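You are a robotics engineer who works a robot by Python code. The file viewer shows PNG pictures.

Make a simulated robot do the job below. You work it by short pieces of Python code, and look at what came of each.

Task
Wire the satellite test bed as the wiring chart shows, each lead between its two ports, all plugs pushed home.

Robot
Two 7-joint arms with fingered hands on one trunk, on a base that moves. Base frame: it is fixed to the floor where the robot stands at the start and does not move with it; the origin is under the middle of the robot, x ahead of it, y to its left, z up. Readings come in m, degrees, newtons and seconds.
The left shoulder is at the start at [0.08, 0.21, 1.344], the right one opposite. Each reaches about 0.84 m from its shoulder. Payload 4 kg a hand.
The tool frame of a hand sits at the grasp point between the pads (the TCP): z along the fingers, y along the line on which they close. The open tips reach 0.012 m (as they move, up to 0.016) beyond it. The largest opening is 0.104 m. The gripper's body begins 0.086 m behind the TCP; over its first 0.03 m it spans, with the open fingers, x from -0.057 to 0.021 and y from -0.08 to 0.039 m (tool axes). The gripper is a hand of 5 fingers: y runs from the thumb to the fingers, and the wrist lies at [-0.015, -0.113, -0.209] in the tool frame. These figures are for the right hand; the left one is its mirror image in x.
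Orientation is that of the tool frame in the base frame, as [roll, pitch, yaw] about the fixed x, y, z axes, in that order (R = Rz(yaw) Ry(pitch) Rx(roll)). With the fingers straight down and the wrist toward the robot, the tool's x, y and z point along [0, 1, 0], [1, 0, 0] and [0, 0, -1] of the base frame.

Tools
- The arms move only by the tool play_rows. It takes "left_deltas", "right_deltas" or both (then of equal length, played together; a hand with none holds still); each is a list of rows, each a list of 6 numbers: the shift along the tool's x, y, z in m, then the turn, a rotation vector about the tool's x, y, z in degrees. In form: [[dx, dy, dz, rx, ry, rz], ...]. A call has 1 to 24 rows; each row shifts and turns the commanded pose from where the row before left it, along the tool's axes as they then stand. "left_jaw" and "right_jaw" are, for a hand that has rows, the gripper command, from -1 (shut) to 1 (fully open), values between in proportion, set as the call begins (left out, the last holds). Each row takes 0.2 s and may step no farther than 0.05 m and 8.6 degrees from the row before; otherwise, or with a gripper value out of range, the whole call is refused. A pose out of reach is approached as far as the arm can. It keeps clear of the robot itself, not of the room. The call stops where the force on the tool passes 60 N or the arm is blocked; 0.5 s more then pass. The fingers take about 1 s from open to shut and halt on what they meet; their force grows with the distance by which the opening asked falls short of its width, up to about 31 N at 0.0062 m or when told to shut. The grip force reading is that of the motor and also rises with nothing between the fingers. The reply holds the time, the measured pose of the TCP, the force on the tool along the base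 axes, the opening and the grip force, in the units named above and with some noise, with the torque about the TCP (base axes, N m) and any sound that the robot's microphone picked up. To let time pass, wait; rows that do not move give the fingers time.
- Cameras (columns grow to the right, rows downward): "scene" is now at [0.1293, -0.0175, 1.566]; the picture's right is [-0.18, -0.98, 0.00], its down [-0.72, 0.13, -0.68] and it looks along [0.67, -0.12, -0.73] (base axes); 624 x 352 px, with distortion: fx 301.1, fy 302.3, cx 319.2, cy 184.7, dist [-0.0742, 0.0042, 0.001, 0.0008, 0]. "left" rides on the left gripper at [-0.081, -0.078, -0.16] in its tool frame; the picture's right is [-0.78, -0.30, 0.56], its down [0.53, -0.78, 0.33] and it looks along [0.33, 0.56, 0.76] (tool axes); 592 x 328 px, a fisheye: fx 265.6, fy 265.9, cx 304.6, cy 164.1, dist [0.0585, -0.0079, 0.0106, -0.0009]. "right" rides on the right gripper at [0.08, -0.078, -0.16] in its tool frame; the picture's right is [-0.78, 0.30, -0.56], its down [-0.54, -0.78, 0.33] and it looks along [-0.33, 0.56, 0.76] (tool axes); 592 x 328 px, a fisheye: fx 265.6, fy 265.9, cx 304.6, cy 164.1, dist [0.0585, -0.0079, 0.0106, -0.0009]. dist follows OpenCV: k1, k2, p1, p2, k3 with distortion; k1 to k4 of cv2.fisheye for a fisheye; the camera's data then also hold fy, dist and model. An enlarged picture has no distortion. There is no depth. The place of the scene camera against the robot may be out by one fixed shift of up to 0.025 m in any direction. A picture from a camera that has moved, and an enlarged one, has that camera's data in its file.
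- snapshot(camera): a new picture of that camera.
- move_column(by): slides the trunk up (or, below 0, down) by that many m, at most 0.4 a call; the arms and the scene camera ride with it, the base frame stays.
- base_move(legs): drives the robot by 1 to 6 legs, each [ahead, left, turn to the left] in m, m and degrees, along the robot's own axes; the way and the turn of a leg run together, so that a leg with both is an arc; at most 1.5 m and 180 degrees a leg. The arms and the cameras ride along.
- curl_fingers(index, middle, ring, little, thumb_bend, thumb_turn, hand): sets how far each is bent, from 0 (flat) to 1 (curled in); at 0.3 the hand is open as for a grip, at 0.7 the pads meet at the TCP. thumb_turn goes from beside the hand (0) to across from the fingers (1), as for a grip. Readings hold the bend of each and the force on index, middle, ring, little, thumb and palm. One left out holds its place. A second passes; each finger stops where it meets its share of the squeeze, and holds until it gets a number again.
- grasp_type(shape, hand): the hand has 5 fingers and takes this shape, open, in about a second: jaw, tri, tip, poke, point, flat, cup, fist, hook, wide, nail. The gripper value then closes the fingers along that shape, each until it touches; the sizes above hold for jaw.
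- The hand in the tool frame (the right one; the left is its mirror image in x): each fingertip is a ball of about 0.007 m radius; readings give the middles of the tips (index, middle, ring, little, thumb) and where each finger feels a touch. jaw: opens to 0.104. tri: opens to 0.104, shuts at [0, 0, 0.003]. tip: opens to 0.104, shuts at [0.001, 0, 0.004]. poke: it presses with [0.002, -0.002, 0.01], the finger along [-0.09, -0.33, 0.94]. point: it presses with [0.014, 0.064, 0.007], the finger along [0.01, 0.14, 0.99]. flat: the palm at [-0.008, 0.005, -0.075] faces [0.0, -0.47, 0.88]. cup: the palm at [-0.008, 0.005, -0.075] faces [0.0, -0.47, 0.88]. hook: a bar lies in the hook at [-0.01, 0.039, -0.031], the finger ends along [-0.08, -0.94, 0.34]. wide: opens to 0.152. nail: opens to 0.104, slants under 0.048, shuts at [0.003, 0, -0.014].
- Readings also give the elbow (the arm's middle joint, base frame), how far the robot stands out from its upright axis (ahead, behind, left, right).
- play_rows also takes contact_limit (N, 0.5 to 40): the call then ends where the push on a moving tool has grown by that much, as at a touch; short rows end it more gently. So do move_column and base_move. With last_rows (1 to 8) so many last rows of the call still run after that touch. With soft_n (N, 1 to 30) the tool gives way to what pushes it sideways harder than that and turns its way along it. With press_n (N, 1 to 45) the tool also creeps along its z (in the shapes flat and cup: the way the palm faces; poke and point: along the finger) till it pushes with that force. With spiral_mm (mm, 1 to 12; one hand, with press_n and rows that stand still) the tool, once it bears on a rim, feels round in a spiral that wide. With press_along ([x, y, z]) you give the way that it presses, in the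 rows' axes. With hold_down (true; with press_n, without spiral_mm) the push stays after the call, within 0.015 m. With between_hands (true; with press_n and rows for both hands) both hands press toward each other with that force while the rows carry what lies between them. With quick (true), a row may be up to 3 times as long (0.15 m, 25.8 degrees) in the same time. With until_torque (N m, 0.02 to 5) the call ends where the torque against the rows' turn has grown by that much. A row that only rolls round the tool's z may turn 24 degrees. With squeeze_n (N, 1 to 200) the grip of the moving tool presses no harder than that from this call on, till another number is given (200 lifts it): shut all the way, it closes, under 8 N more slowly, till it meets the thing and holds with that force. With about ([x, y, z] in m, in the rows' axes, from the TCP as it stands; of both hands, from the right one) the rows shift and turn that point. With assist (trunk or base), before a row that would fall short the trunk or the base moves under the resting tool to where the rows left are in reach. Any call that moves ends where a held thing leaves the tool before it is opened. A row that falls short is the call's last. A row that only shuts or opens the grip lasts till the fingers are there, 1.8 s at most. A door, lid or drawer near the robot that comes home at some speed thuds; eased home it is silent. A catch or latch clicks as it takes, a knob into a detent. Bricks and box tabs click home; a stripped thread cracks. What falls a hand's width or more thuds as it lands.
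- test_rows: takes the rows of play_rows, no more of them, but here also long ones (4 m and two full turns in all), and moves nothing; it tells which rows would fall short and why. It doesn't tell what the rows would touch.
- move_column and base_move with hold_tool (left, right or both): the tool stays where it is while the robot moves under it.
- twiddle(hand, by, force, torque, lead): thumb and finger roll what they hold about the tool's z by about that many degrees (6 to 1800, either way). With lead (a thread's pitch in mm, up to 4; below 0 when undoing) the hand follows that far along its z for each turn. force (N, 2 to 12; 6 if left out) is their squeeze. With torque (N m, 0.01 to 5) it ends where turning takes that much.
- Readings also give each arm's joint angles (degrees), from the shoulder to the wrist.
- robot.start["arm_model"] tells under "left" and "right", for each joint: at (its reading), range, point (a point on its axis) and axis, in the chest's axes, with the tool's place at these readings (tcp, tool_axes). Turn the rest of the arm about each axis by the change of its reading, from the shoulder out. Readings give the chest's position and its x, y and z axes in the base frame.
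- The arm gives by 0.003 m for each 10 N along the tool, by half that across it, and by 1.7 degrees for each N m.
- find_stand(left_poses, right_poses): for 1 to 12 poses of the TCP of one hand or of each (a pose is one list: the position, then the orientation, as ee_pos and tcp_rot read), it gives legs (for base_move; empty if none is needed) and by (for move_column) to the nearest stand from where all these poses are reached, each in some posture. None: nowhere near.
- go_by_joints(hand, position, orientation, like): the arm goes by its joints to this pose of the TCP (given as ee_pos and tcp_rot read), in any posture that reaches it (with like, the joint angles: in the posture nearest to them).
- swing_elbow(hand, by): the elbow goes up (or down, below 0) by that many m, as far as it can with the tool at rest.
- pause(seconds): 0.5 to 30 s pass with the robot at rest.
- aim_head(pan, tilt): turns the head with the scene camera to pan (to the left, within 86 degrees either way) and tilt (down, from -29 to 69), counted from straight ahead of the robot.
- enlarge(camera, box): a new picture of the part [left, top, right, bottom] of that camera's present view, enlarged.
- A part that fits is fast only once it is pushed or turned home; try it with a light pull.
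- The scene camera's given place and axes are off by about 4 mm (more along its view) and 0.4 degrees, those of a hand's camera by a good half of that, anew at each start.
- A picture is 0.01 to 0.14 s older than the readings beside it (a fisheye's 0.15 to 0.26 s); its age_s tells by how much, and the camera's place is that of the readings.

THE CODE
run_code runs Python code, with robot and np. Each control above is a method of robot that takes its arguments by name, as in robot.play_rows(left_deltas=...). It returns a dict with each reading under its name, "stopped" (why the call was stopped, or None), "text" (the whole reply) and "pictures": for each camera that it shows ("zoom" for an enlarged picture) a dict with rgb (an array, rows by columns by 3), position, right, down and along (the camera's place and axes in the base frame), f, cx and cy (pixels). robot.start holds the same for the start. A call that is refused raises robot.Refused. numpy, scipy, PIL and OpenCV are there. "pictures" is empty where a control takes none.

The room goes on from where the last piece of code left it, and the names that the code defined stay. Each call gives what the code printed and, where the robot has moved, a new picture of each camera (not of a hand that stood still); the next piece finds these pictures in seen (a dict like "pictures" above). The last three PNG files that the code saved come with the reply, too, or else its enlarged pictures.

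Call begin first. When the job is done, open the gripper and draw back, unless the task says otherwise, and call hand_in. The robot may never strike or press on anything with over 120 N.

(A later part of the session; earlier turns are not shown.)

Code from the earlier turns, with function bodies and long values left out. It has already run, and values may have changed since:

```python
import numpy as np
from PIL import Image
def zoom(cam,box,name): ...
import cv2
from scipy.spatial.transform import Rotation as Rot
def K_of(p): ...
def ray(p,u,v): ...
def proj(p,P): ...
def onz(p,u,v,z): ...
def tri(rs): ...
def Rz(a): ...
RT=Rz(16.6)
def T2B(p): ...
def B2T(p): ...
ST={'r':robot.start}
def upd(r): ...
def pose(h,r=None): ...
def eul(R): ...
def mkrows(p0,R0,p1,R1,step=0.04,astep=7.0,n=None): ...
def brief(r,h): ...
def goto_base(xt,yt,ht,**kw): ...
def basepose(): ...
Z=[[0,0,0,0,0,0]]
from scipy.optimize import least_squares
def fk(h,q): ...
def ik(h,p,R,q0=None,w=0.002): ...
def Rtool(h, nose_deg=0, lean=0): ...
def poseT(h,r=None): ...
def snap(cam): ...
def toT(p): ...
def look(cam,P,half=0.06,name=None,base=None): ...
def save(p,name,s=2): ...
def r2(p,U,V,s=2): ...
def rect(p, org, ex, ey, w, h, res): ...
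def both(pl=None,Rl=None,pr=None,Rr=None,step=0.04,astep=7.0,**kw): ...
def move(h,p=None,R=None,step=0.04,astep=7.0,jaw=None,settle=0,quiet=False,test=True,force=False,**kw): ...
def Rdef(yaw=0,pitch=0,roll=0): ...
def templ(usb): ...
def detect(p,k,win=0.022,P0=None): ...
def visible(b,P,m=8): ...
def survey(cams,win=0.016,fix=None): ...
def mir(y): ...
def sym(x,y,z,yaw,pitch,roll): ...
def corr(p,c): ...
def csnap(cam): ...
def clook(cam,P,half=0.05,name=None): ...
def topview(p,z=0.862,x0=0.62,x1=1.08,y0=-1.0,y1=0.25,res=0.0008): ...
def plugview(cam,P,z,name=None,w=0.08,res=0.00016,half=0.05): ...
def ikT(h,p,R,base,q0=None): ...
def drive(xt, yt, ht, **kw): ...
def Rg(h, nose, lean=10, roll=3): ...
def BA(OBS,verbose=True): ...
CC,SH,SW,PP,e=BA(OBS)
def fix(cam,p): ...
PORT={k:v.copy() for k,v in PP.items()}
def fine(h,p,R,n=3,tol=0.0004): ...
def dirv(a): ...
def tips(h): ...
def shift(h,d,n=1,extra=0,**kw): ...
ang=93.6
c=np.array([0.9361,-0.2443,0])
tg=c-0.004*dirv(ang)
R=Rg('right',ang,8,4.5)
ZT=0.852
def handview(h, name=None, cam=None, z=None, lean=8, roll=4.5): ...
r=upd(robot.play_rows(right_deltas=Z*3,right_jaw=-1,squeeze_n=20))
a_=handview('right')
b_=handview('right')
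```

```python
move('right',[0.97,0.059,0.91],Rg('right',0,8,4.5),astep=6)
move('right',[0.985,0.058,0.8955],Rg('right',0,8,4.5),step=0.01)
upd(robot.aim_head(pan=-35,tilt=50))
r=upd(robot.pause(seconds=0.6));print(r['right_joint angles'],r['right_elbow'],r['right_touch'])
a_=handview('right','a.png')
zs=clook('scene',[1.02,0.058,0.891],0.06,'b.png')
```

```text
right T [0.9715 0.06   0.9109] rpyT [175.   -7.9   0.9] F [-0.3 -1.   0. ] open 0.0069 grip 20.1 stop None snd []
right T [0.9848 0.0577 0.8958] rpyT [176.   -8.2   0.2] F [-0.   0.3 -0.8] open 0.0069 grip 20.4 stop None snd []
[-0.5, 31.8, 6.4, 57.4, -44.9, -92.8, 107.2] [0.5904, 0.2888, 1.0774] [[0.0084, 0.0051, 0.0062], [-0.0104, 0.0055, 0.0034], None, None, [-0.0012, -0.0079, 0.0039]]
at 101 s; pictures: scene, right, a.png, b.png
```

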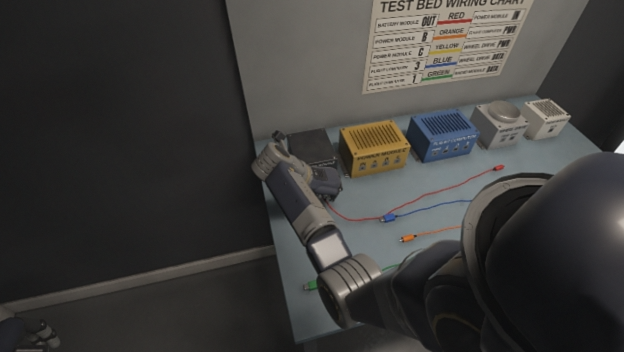

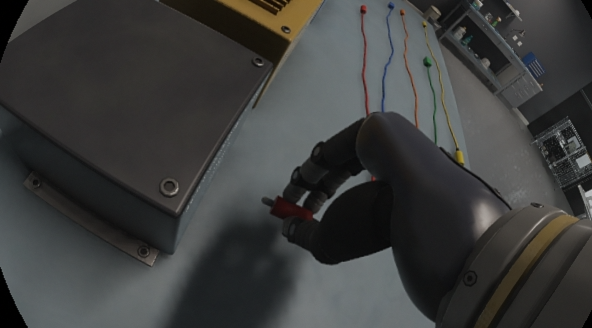

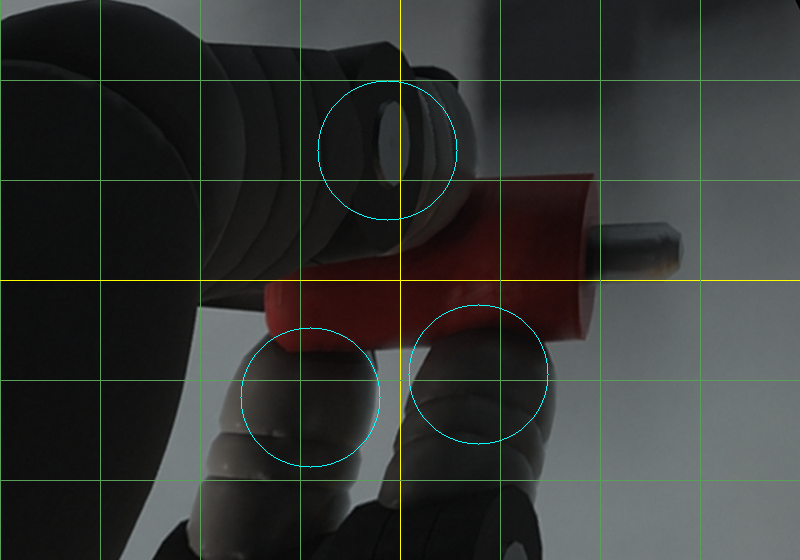

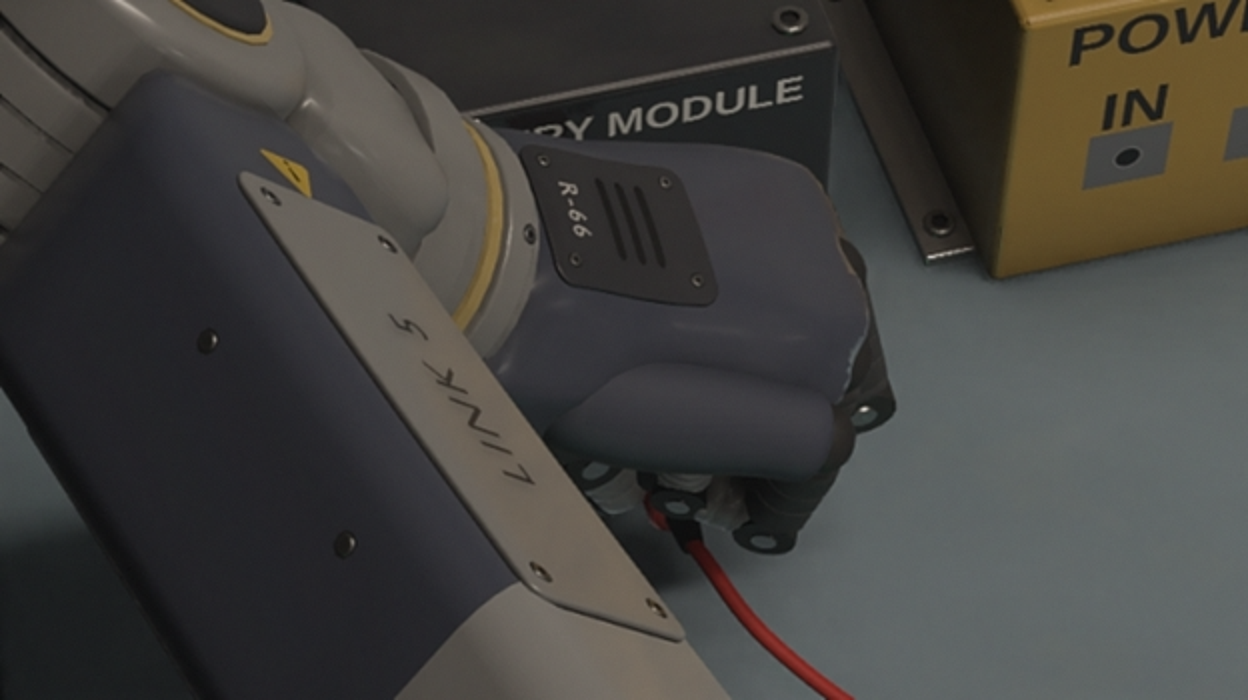

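```python
print(poseT('left')[0])
for pl,Rl in [([0.95,0.36,0.95],Rdef(-30,40)),([0.93,0.36,0.93],Rdef(-35,45))]:
    print(ikT('left',pl,Rl,basepose(),ST['r']['left_joint angles']), np.array(pl)+Rl@np.array([-0.081,-0.078,-0.16]), np.array(pl)+Rl@np.array([0.015,-0.113,-0.209]))
move('left',[0.85,0.45,1.03],Rdef(-10,25))
move('left',[0.95,0.36,0.95],Rdef(-30,40))
r=upd(robot.pause(seconds=0.6))
zl=clook('left',[1.025,0.058,0.891],0.05,'a.png')
```

```text
[0.6523 0.5644 1.0809]
(array([-26.,  23.,  17.,  60.,  73., -39., -87.]), np.float64(0.0), np.float64(0.0), array([0.47, 0.43, 1.06])) [0.7687 0.3712 1.0224] [0.7662 0.4834 1.0375]
(array([ -32.,   23.,   33.,   54.,   80.,  -50., -104.]), np.float64(0.0), np.float64(0.0), array([0.47, 0.42, 1.06])) [0.7457 0.3902 0.988 ] [0.7521 0.5029 0.9979]
left T [0.8507 0.4519 1.0298] rpyT [155.   -0.1  80.2] F [ 0.6  0.3 -0.9] open 0.0371 grip 0.1 stop None snd []
left T [0.9491 0.3589 0.9499] rpyT [139.9   0.1  59.8] F [0.3 0.2 0.2] open 0.0371 grip 0.0 stop None snd []
at 105 s; pictures: scene, left, a.png
```

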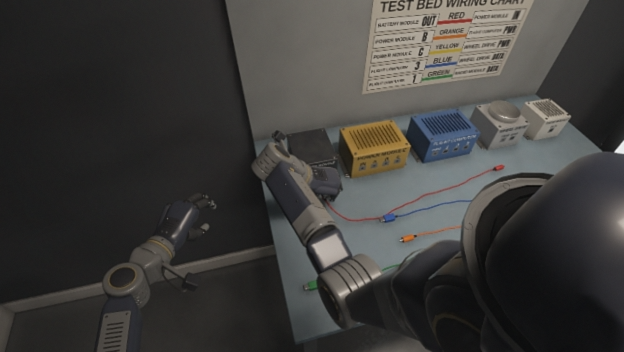

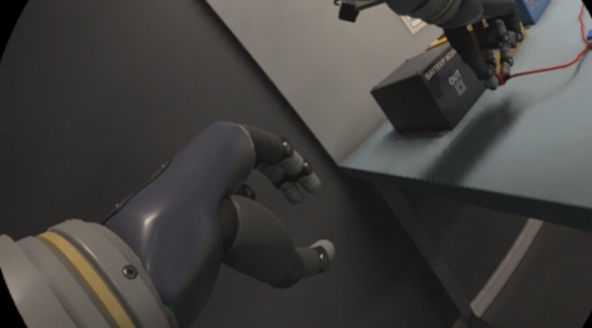

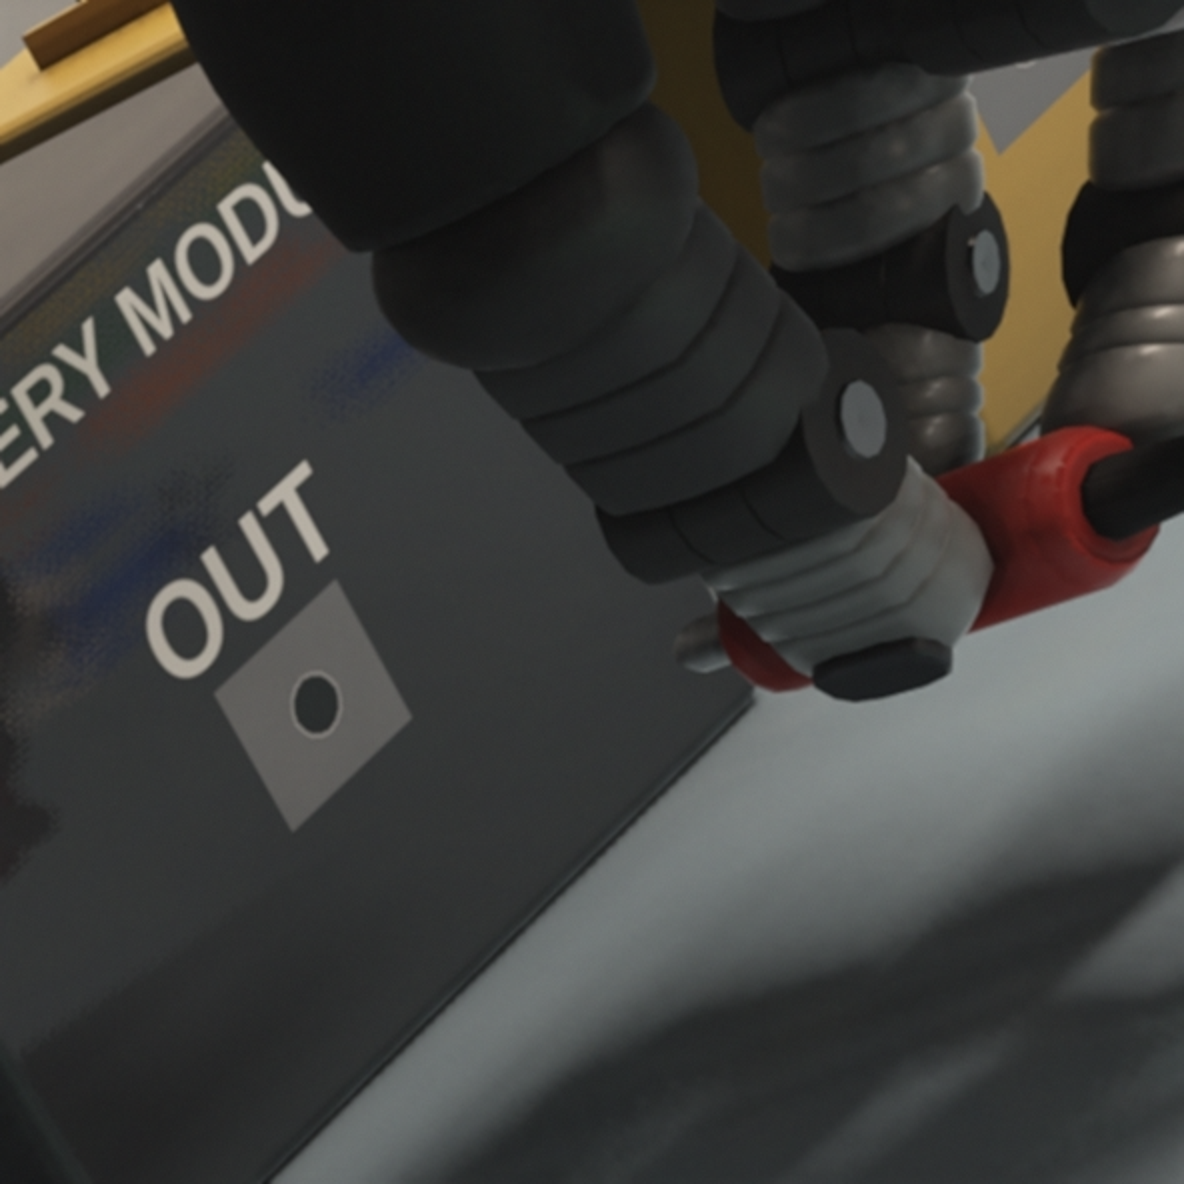

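```python
from scipy.spatial import ConvexHull
HUE={'red':(0,8),'orange':(13,6),'yellow':(26,7),'green':(68,16),'blue':(112,9)}
DIM={'r':0.0073,'L':0.030,'pin':0.0095,'w':0.0086,'h':0.006,'nose':0.0130}
def isusb(col): return col in('blue','green')
def PR(x): return Rot.from_euler('ZYX',[x[3],-x[4],x[5]],degrees=True).as_matrix()  # yaw, pitch up, roll
def bodypts(col,D=None):
    D=D or DIM
    if isusb(col):
        e=0.0012;w,h,L=D['w'],D['h'],D['L'];P=[]
        dirs=np.array([[i,j,k] for i in(0,1,2) for j in(0,1,2) for k in(0,1,2) if i+j+k>0],float);dirs/=np.linalg.norm(dirs,axis=1)[:,None]
        for sx in(-1,1):
            for sy in(-1,1):
                for sz in(-1,1):
                    s=np.array([sx,sy,sz]);P.append(s*(np.array([L/2-e,w-e,h-e])+e*dirs)-[L/2,0,0])
        return np.vstack(P)
    a=np.linspace(0,2*np.pi,32,endpoint=False)
    return np.vstack([np.stack([a*0+x,r*np.cos(a),r*np.sin(a)],1) for x,r in[(0,D['r']-0.0002),(-0.0004,D['r']),(-D['L']+0.0015,D['r']),(-D['L'],D['r']-0.0013)]])
def nosepts(col):
    if isusb(col): return np.array([[x,sy*w,sz*h] for x,w,h in[(0,0.0059,0.0039),(DIM['nose']-0.001,0.0059,0.0039),(DIM['nose'],0.0049,0.0029)] for sy in(-1,1) for sz in(-1,1)])
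    a=np.linspace(0,2*np.pi,16,endpoint=False)
    return np.vstack([np.stack([a*0+x,r*np.cos(a),r*np.sin(a)],1) for x,r in[(0,0.00275),(DIM['pin']-0.0013,0.00275),(DIM['pin'],0.0013)]])
def hull(p,pts_,x):
    uv=proj(p,pts_@PR(x).T+x[:3]);H=ConvexHull(uv);return uv[H.vertices],H.equations
def cmask(p,col,smin=110):
    hsv=cv2.cvtColor(cv2.GaussianBlur(np.ascontiguousarray(p['rgb']),(0,0),0.8),cv2.COLOR_RGB2HSV).astype(int)
    dh=np.abs((hsv[...,0]-HUE[col][0]+90)%180-90)
    return ((dh<=HUE[col][1])&(hsv[...,1]>smin)&(hsv[...,2]>22)).astype(np.uint8)
def mmpp(p,X): return ((np.array(X)-p['position'])@p['along'])/p['f']*1000
def edgepts(p,col,x,grow=0.004,smin=110):
    m=cmask(p,col,smin);m=cv2.morphologyEx(m,cv2.MORPH_OPEN,np.ones((3,3),np.uint8))
    cs,_=cv2.findContours(m,cv2.RETR_EXTERNAL,cv2.CHAIN_APPROX_NONE)
    if not cs: return np.zeros((0,2))
    E=np.vstack([c[:,0] for c in cs]).astype(float)
    _,eq=hull(p,bodypts(col),x);d=(E@eq[:,:2].T+eq[:,2]).max(1)*mmpp(p,x[:3])
    H,W=m.shape
    return E[(d<grow*1000)&(E[:,0]>1)&(E[:,1]>1)&(E[:,0]<W-2)&(E[:,1]<H-2)][::2]
def fitplug(pics,col,x0,sig=(0.004,0.004,0.004,8,8,8),free=(),extra=None,smin=110,grow0=0.004):
    x0=np.array(x0,float);x=x0.copy();D=dict(DIM);sig=np.array(sig,float)
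    sc_=np.array([1e-3]*3+[2,2,2]+[1e-3]*len(free))
    for grow,s in[(grow0,1.5),(0.002,0.6),(0.001,0.25)]:
        E=[edgepts(p,col,x,grow,smin) for p in pics]
        def res(v):
            y=v*sc_;Dd=dict(D);Dd.update(zip(free,y[6:]));B=bodypts(col,Dd);out=[]
            for p,e in zip(pics,E):
                if len(e)==0: continue
                _,eq=hull(p,B,y[:6]);d=((e@eq[:,:2].T+eq[:,2]).max(1)+0.5)*mmpp(p,y[:3])
                rin=d/np.sqrt(1+(d/s)**2);rout=d/np.sqrt(1+(d/(3*s))**2)
                out.append(np.where(d<0,rin,rout)/0.2*np.sqrt(mmpp(p,y[:3])))
            out.append((y[:6]-x0)/sig)
            if extra: out.append(extra(y[:6]))
            return np.concatenate(out)
        s_=least_squares(res,np.r_[x,[D[k] for k in free]]/sc_,diff_step=None)
        y=s_.x*sc_;x=y[:6];D.update(zip(free,y[6:]))
    if free: print({k:D[k] for k in free})
    return x
def upright(p,X,half=0.035,n=600,up=(0,0,1)):
    # virtual pinhole view centred on X with 'up' upward
    a=np.array(X)-p['position'];dist=np.linalg.norm(a);a/=dist
    r_=np.cross(a,up);r_/=np.linalg.norm(r_);d=np.cross(a,r_)
    im,_=rect(p,X,r_,d,2*half,2*half,2*half/n*0.999999)
    return dict(position=p['position'],right=r_,down=d,along=a,f=dist/(2*half/n),cx=(im.shape[1]-1)/2,cy=(im.shape[0]-1)/2,rgb=im)
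def overlay(p,col,x,X=None,half=0.035,n=600,up=(0,0,1),marks=(),gain=True):
    X=x[:3]-PR(x)[:,0]*0.006 if X is None else X
    q=upright(p,X,half,n,up);im=q['rgb'].astype(float)
    if gain: im=255*(im/max(np.percentile(im,99.5),60)).clip(0,1)**0.8
    im=np.ascontiguousarray(im.astype(np.uint8))
    for pts_,c in[(bodypts(col),(0,255,255)),(nosepts(col),(255,0,255))]:
        uv,_=hull(q,pts_,x);cv2.polylines(im,[np.round(uv*16).astype(np.int32)],True,c,1,cv2.LINE_AA,4)
    for M in marks:
        u=proj(q,M)[0];cv2.drawMarker(im,(int(round(u[0])),int(round(u[1]))),(0,255,0),cv2.MARKER_CROSS,14,1)
    return im
def guess(h,lean=8,roll=4.5,fwd=0.019):
    p,R=poseT(h);G=R@Rg(h,0,lean,roll).T
    e=Rot.from_matrix(G).as_euler('ZYX',degrees=True)
    return np.r_[p+G@np.array([fwd,0,-0.0045]),e[0],-e[1],e[2]]
def portfix(p,k,verbose=True):
    # turn the camera a little so that the port's picture falls on the port
    Q,sc,_=detect(p,k,0.005)
    if sc<0.85:
        if verbose: print('port',k,'not seen',round(float(sc),2))
        return p,False
    a=Q-p['position'];b=PORT[k]-p['position'];a/=np.linalg.norm(a);b/=np.linalg.norm(b)
    M=Rot.from_rotvec(np.cross(a,b)).as_matrix();q=dict(p)
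    for kk in('right','down','along'): q[kk]=M@p[kk]
    if verbose: print('port',k,'seen off by',((Q-PORT[k])*1000).round(1),round(float(sc),2))
    return q,True
x0=guess('right');zr=clook('right',x0[:3]-[0.008,0,0],0.035)
zl2,_=portfix(zl,'OUT')
x=fitplug([zr,zl2],'red',x0,free=('r','L'));print(x0,x)
x=fitplug([zr,zl2],'red',x0);print(x)
Image.fromarray(np.hstack([overlay(zr,'red',x,up=(0,1,0)),overlay(zl2,'red',x,marks=[PORT['OUT']])])).save('a.png')
```

```text
port OUT seen off by [0.  1.1 0.9] 0.97
{'r': np.float64(0.007400087009446822), 'L': np.float64(0.03073620581223639)}
[ 1.0038  0.0575  0.8915 -0.4424  0.3183  0.6409] [ 1.0022  0.0573  0.8851  0.6829 -4.956   3.0303]
[ 1.0018  0.058   0.8856  2.5542 -3.9837  8.0104]
at 105 s; pictures: a.png
```

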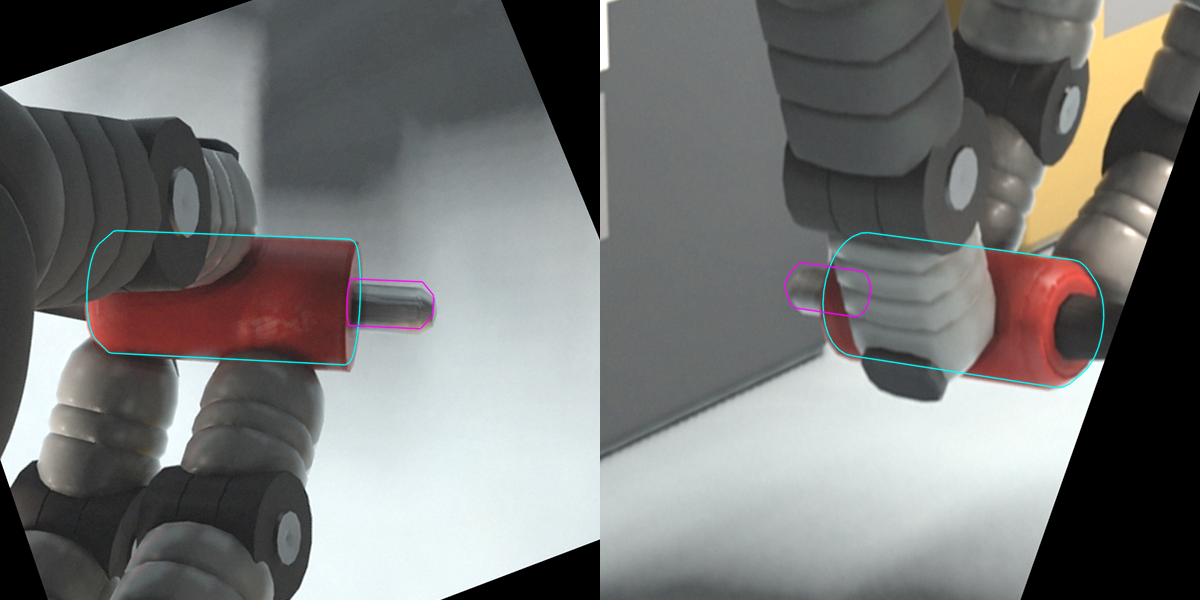

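```python
DIM['r']=0.00735;DIM['L']=0.0303
HOLD={}
def sethold(h,x,col):
    p,R=poseT(h);Rp=PR(x)
    if not isusb(col):
        Rp=PR([0,0,0,x[3],x[4],0])
    HOLD[h]=(R.T@(x[:3]-p),R.T@Rp)
def held(h):
    p,R=poseT(h);a,A=HOLD[h];e=Rot.from_matrix(R@A).as_euler('ZYX',degrees=True)
    return np.r_[p+R@a,e[0],-e[1],e[2]]
def place(h,F,yaw=0,pitch=0,roll=0,step=0.008,n=3,**kw):
    a,A=HOLD[h];R=PR([0,0,0,yaw,pitch,roll])@A.T;p=np.array(F)-R@a
    move(h,p,R,step=step,astep=3,quiet=True,settle=1,**kw);fine(h,p,R,n=n)
    print('held',held(h))
def other(h): return 'left' if h=='right' else 'right'
def measure(h,col,k,x0=None,name='a.png',sig=(0.004,0.004,0.004,8,8,8),cam2=None,smin=110,grow0=0.004):
    upd(robot.pause(seconds=0.5))
    x0=held(h) if x0 is None else x0
    a=clook(h,x0[:3]-[0.008,0,0],0.035)
    cam2=cam2 or other(h)
    b=clook(cam2,(x0[:3]-[0.03,0,0]+PORT[k]+[0.005,0,0])/2,0.02+0.5*np.linalg.norm(PORT[k]-x0[:3]+[0.035,0,0]))
    b,ok=portfix(b,k)
    x=fitplug([a,b],col,x0,sig,smin=smin,grow0=grow0)
    print('was',x0,'\nfit',x,'off port (mm)',((x[:3]-PORT[k])*1000).round(1))
    Image.fromarray(np.hstack([overlay(a,col,x,up=(0,1,0)),overlay(b,col,x,marks=[PORT[k]])])).save(name)
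    ST['ab']=(a,b)
    return x
x=fitplug([zr,zl2],'red',x);print(x)
sethold('right',x,'red')
place('right',PORT['OUT']-[0.014,0,0])
x=measure('right','red','OUT')
```

```text
[ 1.002   0.0576  0.8853  1.5533 -4.4602 10.0324]
right T [1.018  0.0588 0.9003] rpyT [175.8 -12.5  -1.3] F [-0.3 -0.7 -0.2] open 0.006 grip 19.7 stop None snd []
held [ 1.036   0.0583  0.891   0.0826 -0.2688 -0.3992]
port OUT not seen 0.43
was [ 1.0363  0.0586  0.891   0.1047 -0.2664 -0.3016] 
fit [ 1.0343  0.0594  0.8913  9.1663  2.0276 -1.0194] off port (mm) [-14.9   0.9   1.3]
at 109 s; pictures: scene, right, a.png
```

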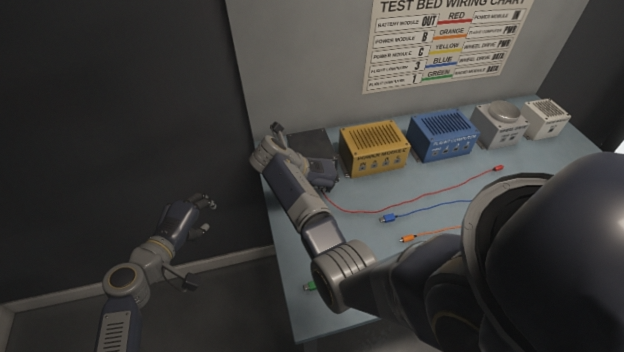

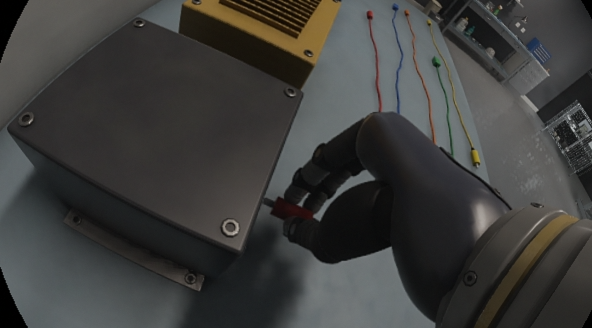

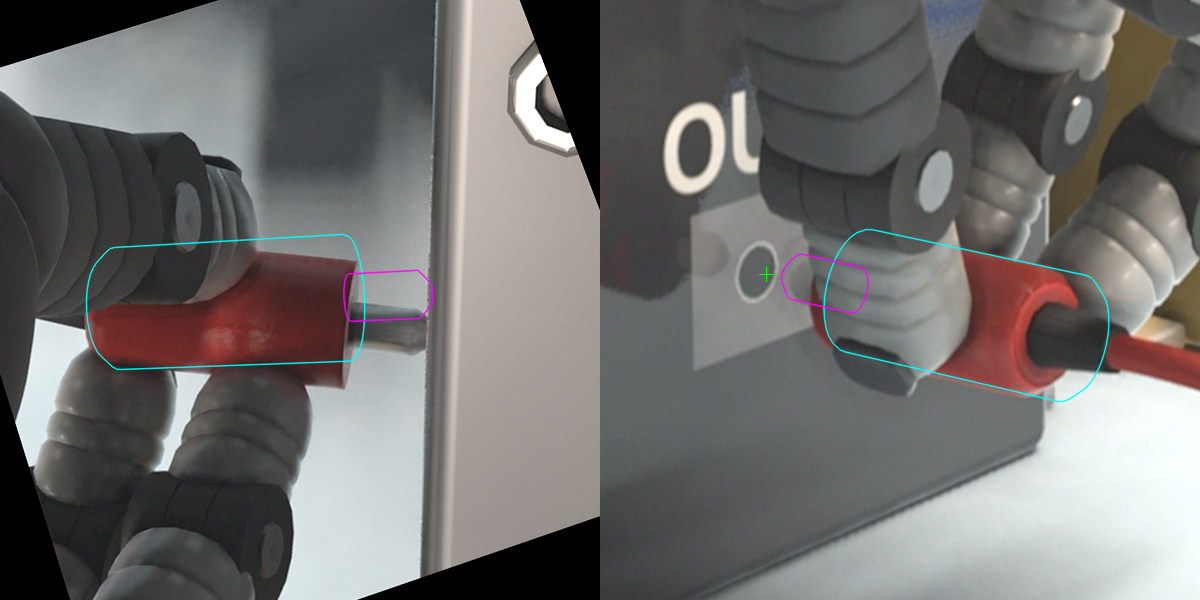

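```python
a,b=ST['ab'];x0=held('right')
def dbg(pics,col,x,smin=110,grow=0.004):
    ims=[]
    for p in pics:
        im=np.ascontiguousarray(p['rgb']).copy()
        for e in edgepts(p,col,x,grow,smin): im[int(e[1]),int(e[0])]=(0,255,0)
        uv,_=hull(p,bodypts(col),x);cv2.polylines(im,[np.round(uv).astype(np.int32)],True,(0,255,255),1)
        ims.append(im)
    Image.fromarray(np.hstack(ims)).save('b.png')
dbg([a,b],'red',x0)
```

```text
at 109 s; pictures: b.png
```

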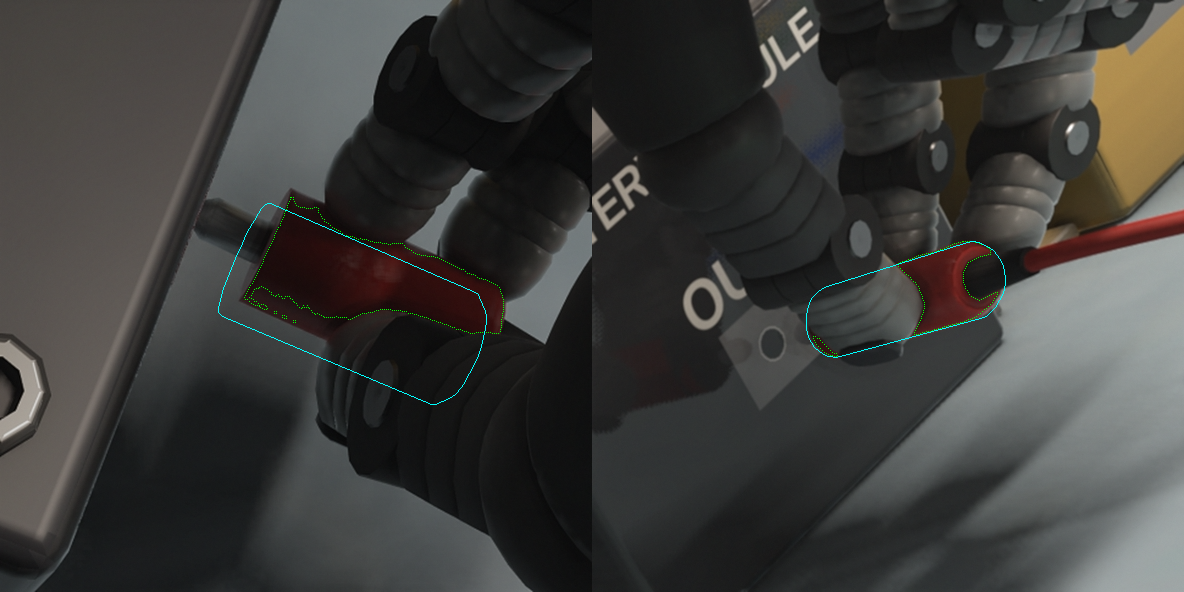

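```python
p,R=poseT('right')
c=toT(snap('right'))
print(R.T@(c['position']-p),R.T@c['along'],R.T@c['right'])
print(ST['r']['right_touch'],ST['r']['right_fingertips'])
print(HOLD['right'])
for q in (zr,a): print({k:v for k,v in q.items() if k!='rgb'})
def toolview(q,half=0.035):
    # fixed virtual view in the camera's own axes
    M=np.stack([q['right'],q['down'],q['along']],1)
    X=q['position']+M@np.array([-0.008,0.030,0.195])
    return upright(q,X,half,600,up=-q['down'])['rgb']
Image.fromarray(np.hstack([toolview(zr),toolview(a)])).save('b.png')
```

```text
[ 0.0799 -0.0763 -0.1594] [-0.3342  0.5558  0.7611] [-0.7765  0.2953 -0.5565]
[[0.0068, 0.0046, 0.0053], [-0.011, 0.0055, 0.0052], None, None, [-0.0023, -0.0088, 0.0054]] [[0.0065, 0.0088, 0.0034], [-0.0111, 0.0112, 0.0037], [-0.0251, -0.0048, -0.0657], [-0.0373, -0.0052, -0.0712], [-0.0005, -0.0122, 0.0026]]
(array([ 0.0156, -0.0009,  0.0129]), array([[ 0.975 , -0.0251,  0.2208],
       [-0.0402, -0.9971,  0.0644],
       [ 0.2186, -0.0716, -0.9732]]))
{'position': array([1.0417, 0.1476, 1.0607]), 'right': array([-0.8482, -0.2634,  0.4596]), 'down': array([-0.4792,  0.7509, -0.4543]), 'along': array([-0.2255, -0.6055, -0.7631]), 'f': 1577.5, 'cx': 425.5, 'cy': 30.9, 'age_s': 0.193}
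{'position': array([1.0635, 0.1455, 1.0682]), 'right': array([-0.8865, -0.2393,  0.3959]), 'down': array([-0.4243,  0.7617, -0.4896]), 'along': array([-0.1845, -0.602 , -0.7768]), 'f': 1598.9, 'cx': 450.4, 'cy': -5.3, 'age_s': 0.221}
at 109 s; pictures: b.png
```

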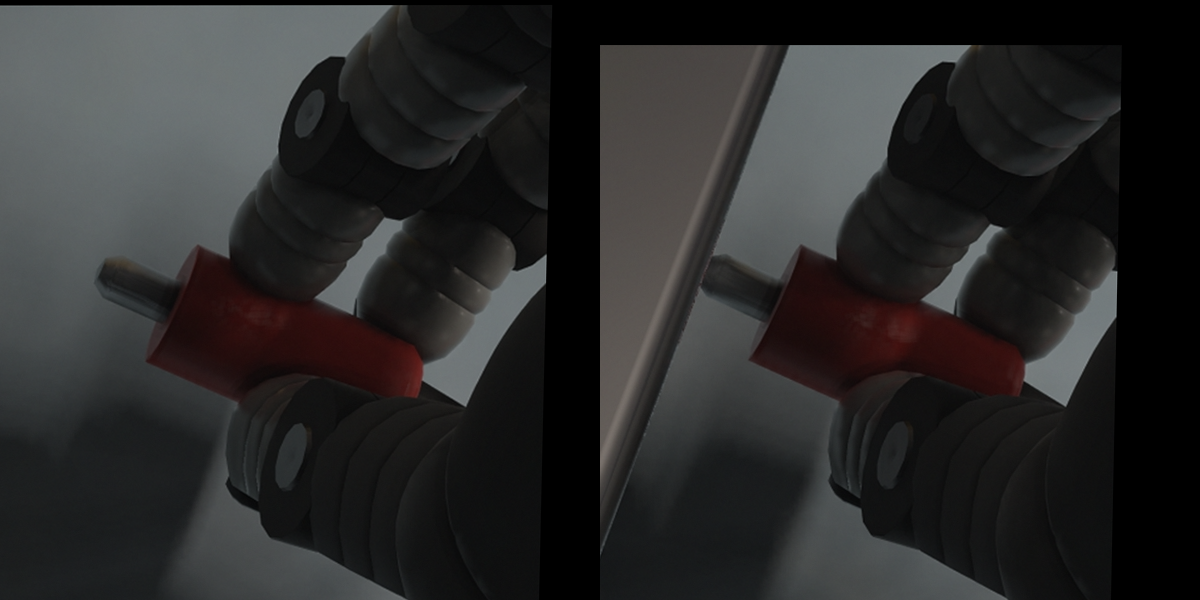

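```python
def camintool(h):
    p,R=poseT(h);c=toT(snap(h))
    M=np.stack([c['right'],c['down'],c['along']],1)
    return R.T@(c['position']-p),R.T@M,c
ref={h:camintool(h) for h in('left','right')}
def rep(h):
    a_,M,c=camintool(h);p,R=poseT(h)
    q=ST['r'][h+'_joint angles'];pf,Rf,_=fk(h,q)
    ca=np.array(ST['r']['chest axes']).T;pf=RT.T@(ca@pf+np.array(ST['r']['chest position']))
    print(h,'cam in tool',(a_*1000).round(1),'dR',Rot.from_matrix(M@ref[h][1].T).as_rotvec(degrees=True).round(2),'tcp',p,'cam',c['position'],'fk-tcp',((pf-p)*1000).round(1))
rep('right')
for d in [(-0.005,0,0),(-0.01,0,0),(0,0.005,0),(0,-0.005,0),(0,0,0.005),(0,0,-0.005),(-0.015,0,0)]:
    p,R=poseT('right');upd(robot.play_rows(right_deltas=[[float(v) for v in R.T@np.array(d)]+[0,0,0]]));rep('right');upd(robot.pause(seconds=0.5));print(d);rep('right')
rep('left')
```

```text
right cam in tool [  79.9  -76.3 -159.4] dR [ 0. -0. -0.] tcp [1.0183 0.059  0.9003] cam [1.0651 0.1455 1.0675] fk-tcp [-2.4 -1.   1.1]
right cam in tool [  80.7  -78.4 -158.3] dR [ 0.05 -0.13 -0.01] tcp [1.0133 0.0597 0.9013] cam [1.0611 0.1481 1.0675] fk-tcp [-2.  -1.3  0.7]
(-0.005, 0, 0)
right cam in tool [  80.8  -78.4 -158.3] dR [ 0.03 -0.16 -0.01] tcp [1.0136 0.0597 0.9013] cam [1.0616 0.1482 1.0675] fk-tcp [-2.9 -1.4 -0.1]
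right cam in tool [  81.2  -78.6 -160.1] dR [0.01 0.02 0.01] tcp [1.0023 0.0591 0.8995] cam [1.0502 0.1479 1.0675] fk-tcp [-1.6 -0.5  2.1]
(-0.01, 0, 0)
right cam in tool [  81.2  -78.5 -160.1] dR [0.01 0.03 0.03] tcp [1.0024 0.059  0.8997] cam [1.0504 0.1477 1.0677] fk-tcp [-1.8 -0.3  1.9]
right cam in tool [  81.3  -79.1 -159.7] dR [-0.02 -0.06  0.01] tcp [1.0026 0.0636 0.8996] cam [1.0508 0.1529 1.0672] fk-tcp [-1.4 -0.2  1.7]
(0, 0.005, 0)
right cam in tool [  81.4  -79.  -159.7] dR [ 0.   -0.08  0.01] tcp [1.0024 0.0635 0.8995] cam [1.0507 0.1526 1.0671] fk-tcp [-1.5 -0.4  1.7]
right cam in tool [  81.4  -77.3 -160.1] dR [-0.07 -0.01 -0.01] tcp [1.0025 0.0597 0.9004] cam [1.0506 0.1472 1.0685] fk-tcp [-1.8 -1.   1. ]
(0, -0.005, 0)
right cam in tool [  81.4  -77.3 -160.1] dR [-0.06 -0.02 -0.01] tcp [1.0024 0.0597 0.9004] cam [1.0505 0.1472 1.0685] fk-tcp [-1.7 -1.   1.1]
right cam in tool [  81.5  -77.4 -160.1] dR [-0.05 -0.11 -0.11] tcp [1.0027 0.0599 0.8999] cam [1.0508 0.1474 1.0681] fk-tcp [-1.4 -0.9  1.4]
(0, 0, 0.005)
right cam in tool [  81.4  -77.3 -160.2] dR [-0.07 -0.02 -0.02] tcp [1.0026 0.06   0.8999] cam [1.0507 0.1475 1.0681] fk-tcp [-1.3 -1.   1.3]
right cam in tool [  80.   -78.1 -160.6] dR [ 0.01  0.01 -0.03] tcp [1.0027 0.0586 0.8944] cam [1.0494 0.1469 1.0627] fk-tcp [-2.6 -1.2  1.8]
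(0, 0, -0.005)
right cam in tool [  80.4  -78.3 -159.3] dR [ 0.01  0.01 -0.04] tcp [1.0033 0.0589 0.8946] cam [1.0507 0.1474 1.0617] fk-tcp [-2.4 -0.1  2. ]
right cam in tool [  79.5  -76.4 -159.5] dR [ 0.06 -0.11  0.06] tcp [0.9888 0.06   0.8949] cam [1.0348 0.1466 1.0622] fk-tcp [-2.8 -1.6  0.9]
(-0.015, 0, 0)
right cam in tool [  79.7  -78.7 -159.2] dR [-0.09 -0.03  0.03] tcp [0.9875 0.0588 0.8957] cam [1.0341 0.1477 1.0625] fk-tcp [-1.8 -0.5  1.1]
left cam in tool [ -80.8  -79.2 -159.7] dR [-0.02  0.07 -0.07] tcp [0.9497 0.3578 0.9506] cam [0.7679 0.3703 1.0219] fk-tcp [-2.5 -0.   1.1]
at 118 s; pictures: scene, right
```

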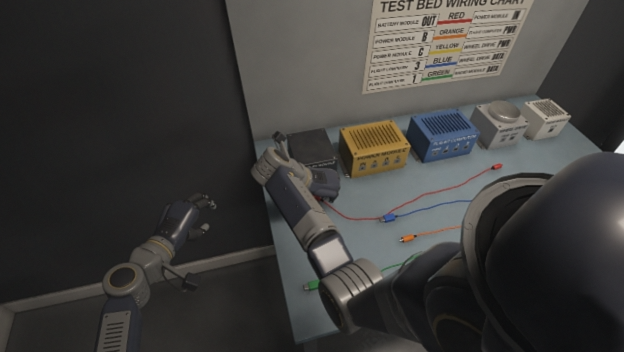

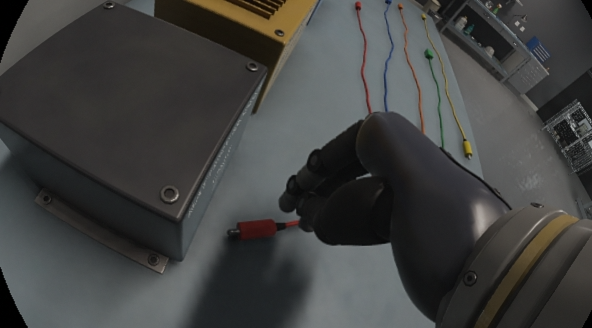

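```python
CAMT={'left':np.array([-0.081,-0.078,-0.16]),'right':np.array([0.0802,-0.078,-0.16])}
EST={}
def meas(h):
    p,R=pose(h);p=RT.T@p;R=RT.T@R
    c=toT(snap(h))
    return (p+c['position']-R@CAMT[h])/2,R
def poseT(h,r=None):
    if h not in EST: p,R=meas(h);EST[h]=[p,R,1]
    return EST[h][0].copy(),EST[h][1].copy()
def upd(r,keep=False):
    if 'left_ee_pos' in r:
        ST['r']=r
        if not keep: EST.clear()
    return r
def play(rows,**kw):
    # rows: dict hand -> rows
    pre={h:(list(EST[h]) if h in EST else None) for h in('left','right')}
    r=robot.play_rows(**{h+'_deltas':v for h,v in rows.items()},**kw);ST['r']=r
    plain=not r['stopped'] and not any(k in kw for k in('press_n','soft_n','assist'))
    for h in rows:
        EST.pop(h,None)
        if plain and pre[h]:
            p,R,n=pre[h];p=p.copy();L=0
            for row in rows[h]:
                p=p+R@np.array(row[:3]);R=R@Rot.from_rotvec(row[3:],degrees=True).as_matrix();L+=np.linalg.norm(row[:3])+np.linalg.norm(row[3:])*0.003
            pm,Rm=meas(h)
            if L>0.08: n=min(n,0.7)
            if np.linalg.norm(pm-p)>0.003: n=0
            g=max(1/(n+1),0.25)
            EST[h]=[p+g*(pm-p),R@Rot.from_rotvec(max(g,0.6)*Rot.from_matrix(R.T@Rm).as_rotvec()).as_matrix(),n+1]
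    if r['stopped']: print('STOPPED:',r['stopped'])
    for k,v in r.items():
        if 'sound' in k or 'hear' in k: print('SOUND',k,v)
    return r
def wait(s=0.5): return upd(robot.pause(seconds=s),keep=True)
def head(pan,tilt): return upd(robot.aim_head(pan=pan,tilt=tilt),keep=True)
def brief(r,h):
    p,R=poseT(h)
    print('t%.1f'%r['clock'],h,'T',p,'rpy',eul(R).round(1),'F',B2T(r[h+'_force']).round(1),'open',r[h+'_opening'],'grip',r[h+'_finger_force'])
def move(h,p=None,R=None,step=0.04,astep=7.0,jaw=None,settle=0,quiet=False,test=True,force=False,**kw):
    p0,R0=poseT(h)
    p=p0 if p is None else np.array(p,float); R=R0 if R is None else R
    rows=mkrows(p0,R0,p,R,step,astep)+Z*settle
    big=np.linalg.norm(p-p0)>0.02 or Rot.from_matrix(R0.T@R).magnitude()>0.1
    if jaw is not None: kw[h+'_jaw']=jaw
    for i in range(0,len(rows),24):
        if test and big:
            t=robot.test_rows(**{h+'_deltas':rows[i:i+24]})
            if 'every row' not in t['text']:
                print('TEST:',t['text'].split('\n')[0])
                if not force: raise RuntimeError('out of reach')
        r=play({h:rows[i:i+24]},**kw)
        if r['stopped']: break
    if not quiet: brief(r,h)
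    return r
def shift(h,d,n=1,extra=0,**kw):
    p,R=poseT(h);row=[float(x) for x in R.T@np.array(d,float)/n]+[0,0,0]
    if 'jaw' in kw: kw[h+'_jaw']=kw.pop('jaw')
    r=play({h:[row]*n+Z*extra},**kw);brief(r,h);return r
def fix(cam,p):
    if cam!='scene':
        p=dict(p);t,R=poseT(cam);p['position']=t+R@CAMT[cam]
    q=corr(p,CC[cam])
    if cam=='scene': q['position']=q['position']+Rz(basepose()[2])@SH+SW
    return q
EST.clear()
move('right',[0.985,0.06,0.93],Rg('right',10,3,3),jaw=-0.3,step=0.01)
wait(0.5)
a=clook('right',[1.01,0.06,0.86],0.05);b=clook('left',[1.01,0.06,0.86],0.05)
im,_=rect(a,[1.01,0.06,0.8593],[0,-1,0],[-1,0,0],0.1,0.1,0.0002)
im2,_=rect(b,[1.01,0.06,0.8593],[0,-1,0],[-1,0,0],0.1,0.1,0.0002)
Image.fromarray(np.hstack([im,im2])).save('a.png')
```

```text
t119.6 right T [0.9854 0.0598 0.9295] rpy [176.9  -3.1  10.1] F [ 0.2  0.3 -0.3] open 0.0349 grip 0.2
at 120 s; pictures: scene, right, a.png
```

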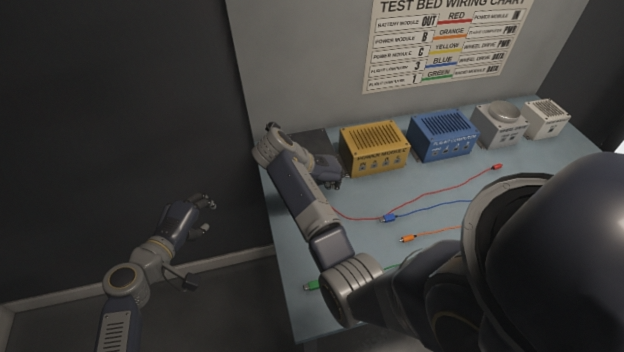

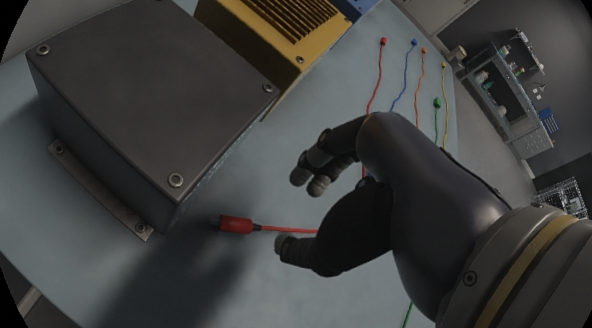

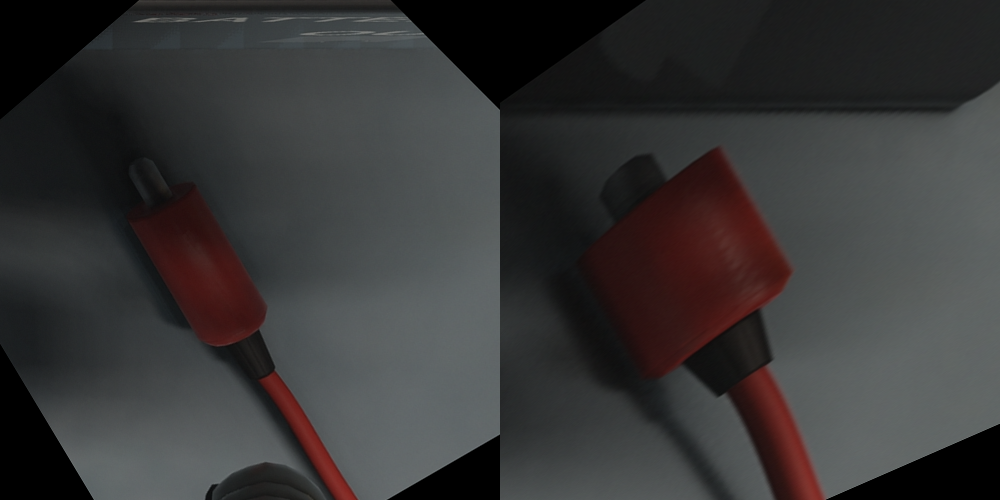

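```python
SM={'red':60,'orange':70,'yellow':70,'green':60,'blue':80}
def zaxis(col): return ZT+(DIM['h'] if isusb(col) else DIM['r'])
def tablefit(cams,col,c,ang,name='a.png',grow0=0.005):
    F=np.r_[c[0],c[1],zaxis(col)]+0.015*dirv(ang)
    pics=[clook(cam,F-0.01*dirv(ang),0.04) for cam in cams]
    x=fitplug(pics,col,np.r_[F,ang,0,0],sig=(0.005,0.005,0.00002,10,0.02,0.02),smin=SM[col],grow0=grow0)
    if name: Image.fromarray(np.hstack([overlay(p,col,x,up=(1,0,0),n=450) for p in pics])).save(name)
    c=x[:3]-0.015*dirv(x[3]);print('plug centre',c,'angle',round(x[3],1));return c,x[3]
c,ang=tablefit(['right'],'red',(1.0064,0.0703),29)
LEAN,ROLL=2,3
R=Rg('right',ang-3,LEAN,ROLL);tg=c-0.0045*dirv(ang)
move('right',[tg[0]-0.003,tg[1],0.90],R,jaw=-0.48,step=0.01)
move('right',[tg[0],tg[1],0.88],R,step=0.005,contact_limit=4)
r=shift('right',[0,0,-0.02],n=10,contact_limit=3)
r=play({'right':Z*5},press_n=4);brief(r,'right')
print(r['right_finger forces'],r.get('right_touch'));print(tips('right'))
def handview(h,name=None,cam=None,lean=None,roll=None):
    p,R=poseT(h);G=R@Rg(h,0,LEAN if lean is None else lean,ROLL if roll is None else roll).T
    o=p+G[:,2]*(-0.0037)
    pic=clook(cam or h,o,0.045)
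    im,_=rect(pic,o,G[:,0],-G[:,1],0.07,0.046,0.0001);im=im.astype(float)
    im=np.ascontiguousarray((255*(im/max(np.percentile(im,99),60)).clip(0,1)**0.8).astype(np.uint8))
    for k in range(-3,4):
        cv2.line(im,(350+k*100,0),(350+k*100,460),(255,255,0) if k==0 else (90,160,90),1)
        cv2.line(im,(0,230+k*100),(700,230+k*100),(255,255,0) if k==0 else (90,160,90),1)
    if name: Image.fromarray(im).save(name)
    return im
handview('right','b.png')
```

```text
plug centre [1.007  0.0704 0.8594] angle 30.7
t121.3 right T [1.0006 0.0683 0.9004] rpy [177.   -1.9  27.9] F [ 0.6 -0.2 -0.2] open 0.0236 grip 0.0
t122.6 right T [1.0031 0.0677 0.88  ] rpy [177.   -1.9  27.8] F [-0.2  1.   0.5] open 0.0245 grip 0.0
STOPPED: stopped in row 10 (right hand): the force on the tool changed by as much as was asked; the commanded pose now lies on the row's line, as far along as the tool got
t125.3 right T [1.0038 0.0686 0.8642] rpy [177.   -1.9  27.8] F [-0.7  0.  -0.5] open 0.0245 grip 0.0
t126.7 right T [1.0037 0.0666 0.8629] rpy [177.1  -1.9  27.6] F [-0.1  0.8  3.2] open 0.0284 grip 0.0
[0.1, 0.1, 0.0, 0.0, 2.5, 0.1] [None, None, None, None, [0.0038, -0.0253, 0.0129]]
[[1.0215 0.053  0.8603]
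 [1.0046 0.0448 0.8594]
 [0.993  0.0863 0.8604]]
at 127 s; pictures: scene, right, a.png, b.png
```

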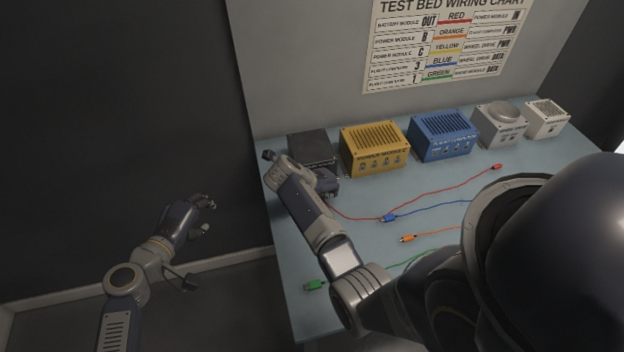

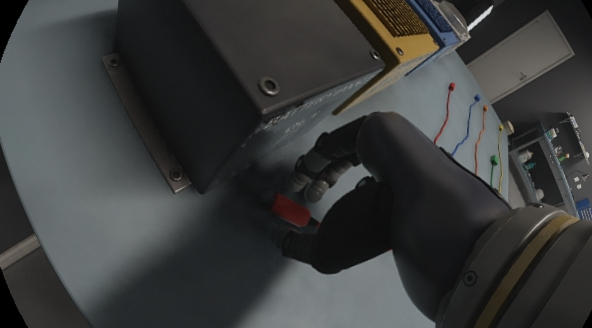

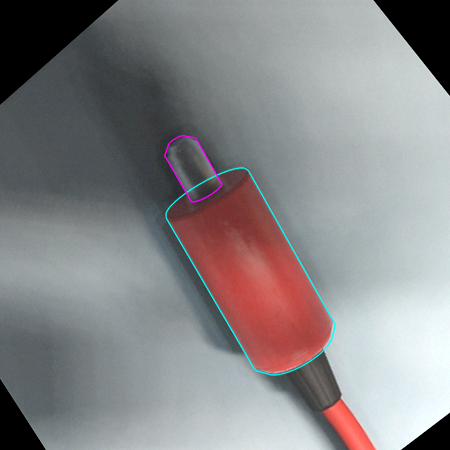

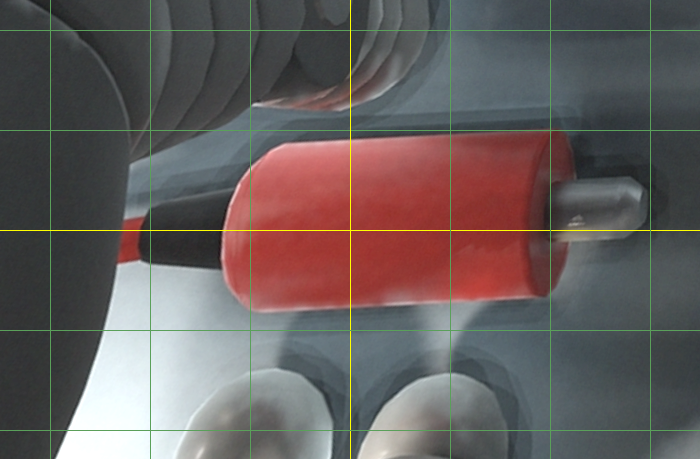

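```python
def rollrow(h,deg):
    # + lowers the thumb
    return [0,0,0,-deg*1.0,0,0] if h=='right' else [0,0,0,-deg*1.0,0,0]
R1=Rg('right',0,2,3);R2=Rg('right',0,2,1);print(Rot.from_matrix(R1.T@R2).as_rotvec(degrees=True))
R1=Rg('left',0,2,3);R2=Rg('left',0,2,1);print(Rot.from_matrix(R1.T@R2).as_rotvec(degrees=True))
for i in range(3):
    r=play({'right':[[0,0,0,1.0,0,0]]*2+Z*3},press_n=5) if Rot.from_matrix(Rg('right',0,2,3).T@Rg('right',0,2,1)).as_rotvec()[0]>0 else play({'right':[[0,0,0,-1.0,0,0]]*2+Z*3},press_n=5)
    brief(r,'right');print(r['right_finger forces'],r.get('right_touch'))
    f=r['right_finger forces']
    if f[0]+f[1]>1.5: break
print(tips('right'))
p,R=poseT('right')
b=clook('left',p,0.04);Image.fromarray(upright(b,p,0.035,800)['rgb']).save('a.png')
```

```text
[1.9988 0.     0.0698]
[ 1.9988 -0.     -0.0698]
t127.9 right T [1.0033 0.0677 0.8624] rpy [179.4  -2.2  27.7] F [-0.5  1.   4.1] open 0.0255 grip 0.1
[0.0, 0.0, 0.0, 0.0, 4.2, 0.1] [None, None, None, None, [0.0034, -0.0247, 0.0123]]
t129.4 right T [1.0038 0.0666 0.8622] rpy [-179.4   -1.8   27.5] F [ 0.4 -1.4  4.8] open 0.0283 grip 0.1
[0.0, 4.2, 0.0, 0.0, 1.0, 0.0] [None, [-0.0126, 0.0177, 0.0113], None, None, [0.0035, -0.0244, 0.0116]]
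[[1.0206 0.0527 0.8596]
 [1.0054 0.0455 0.8586]
 [0.994  0.0857 0.8597]]
at 129 s; pictures: scene, right, a.png
```

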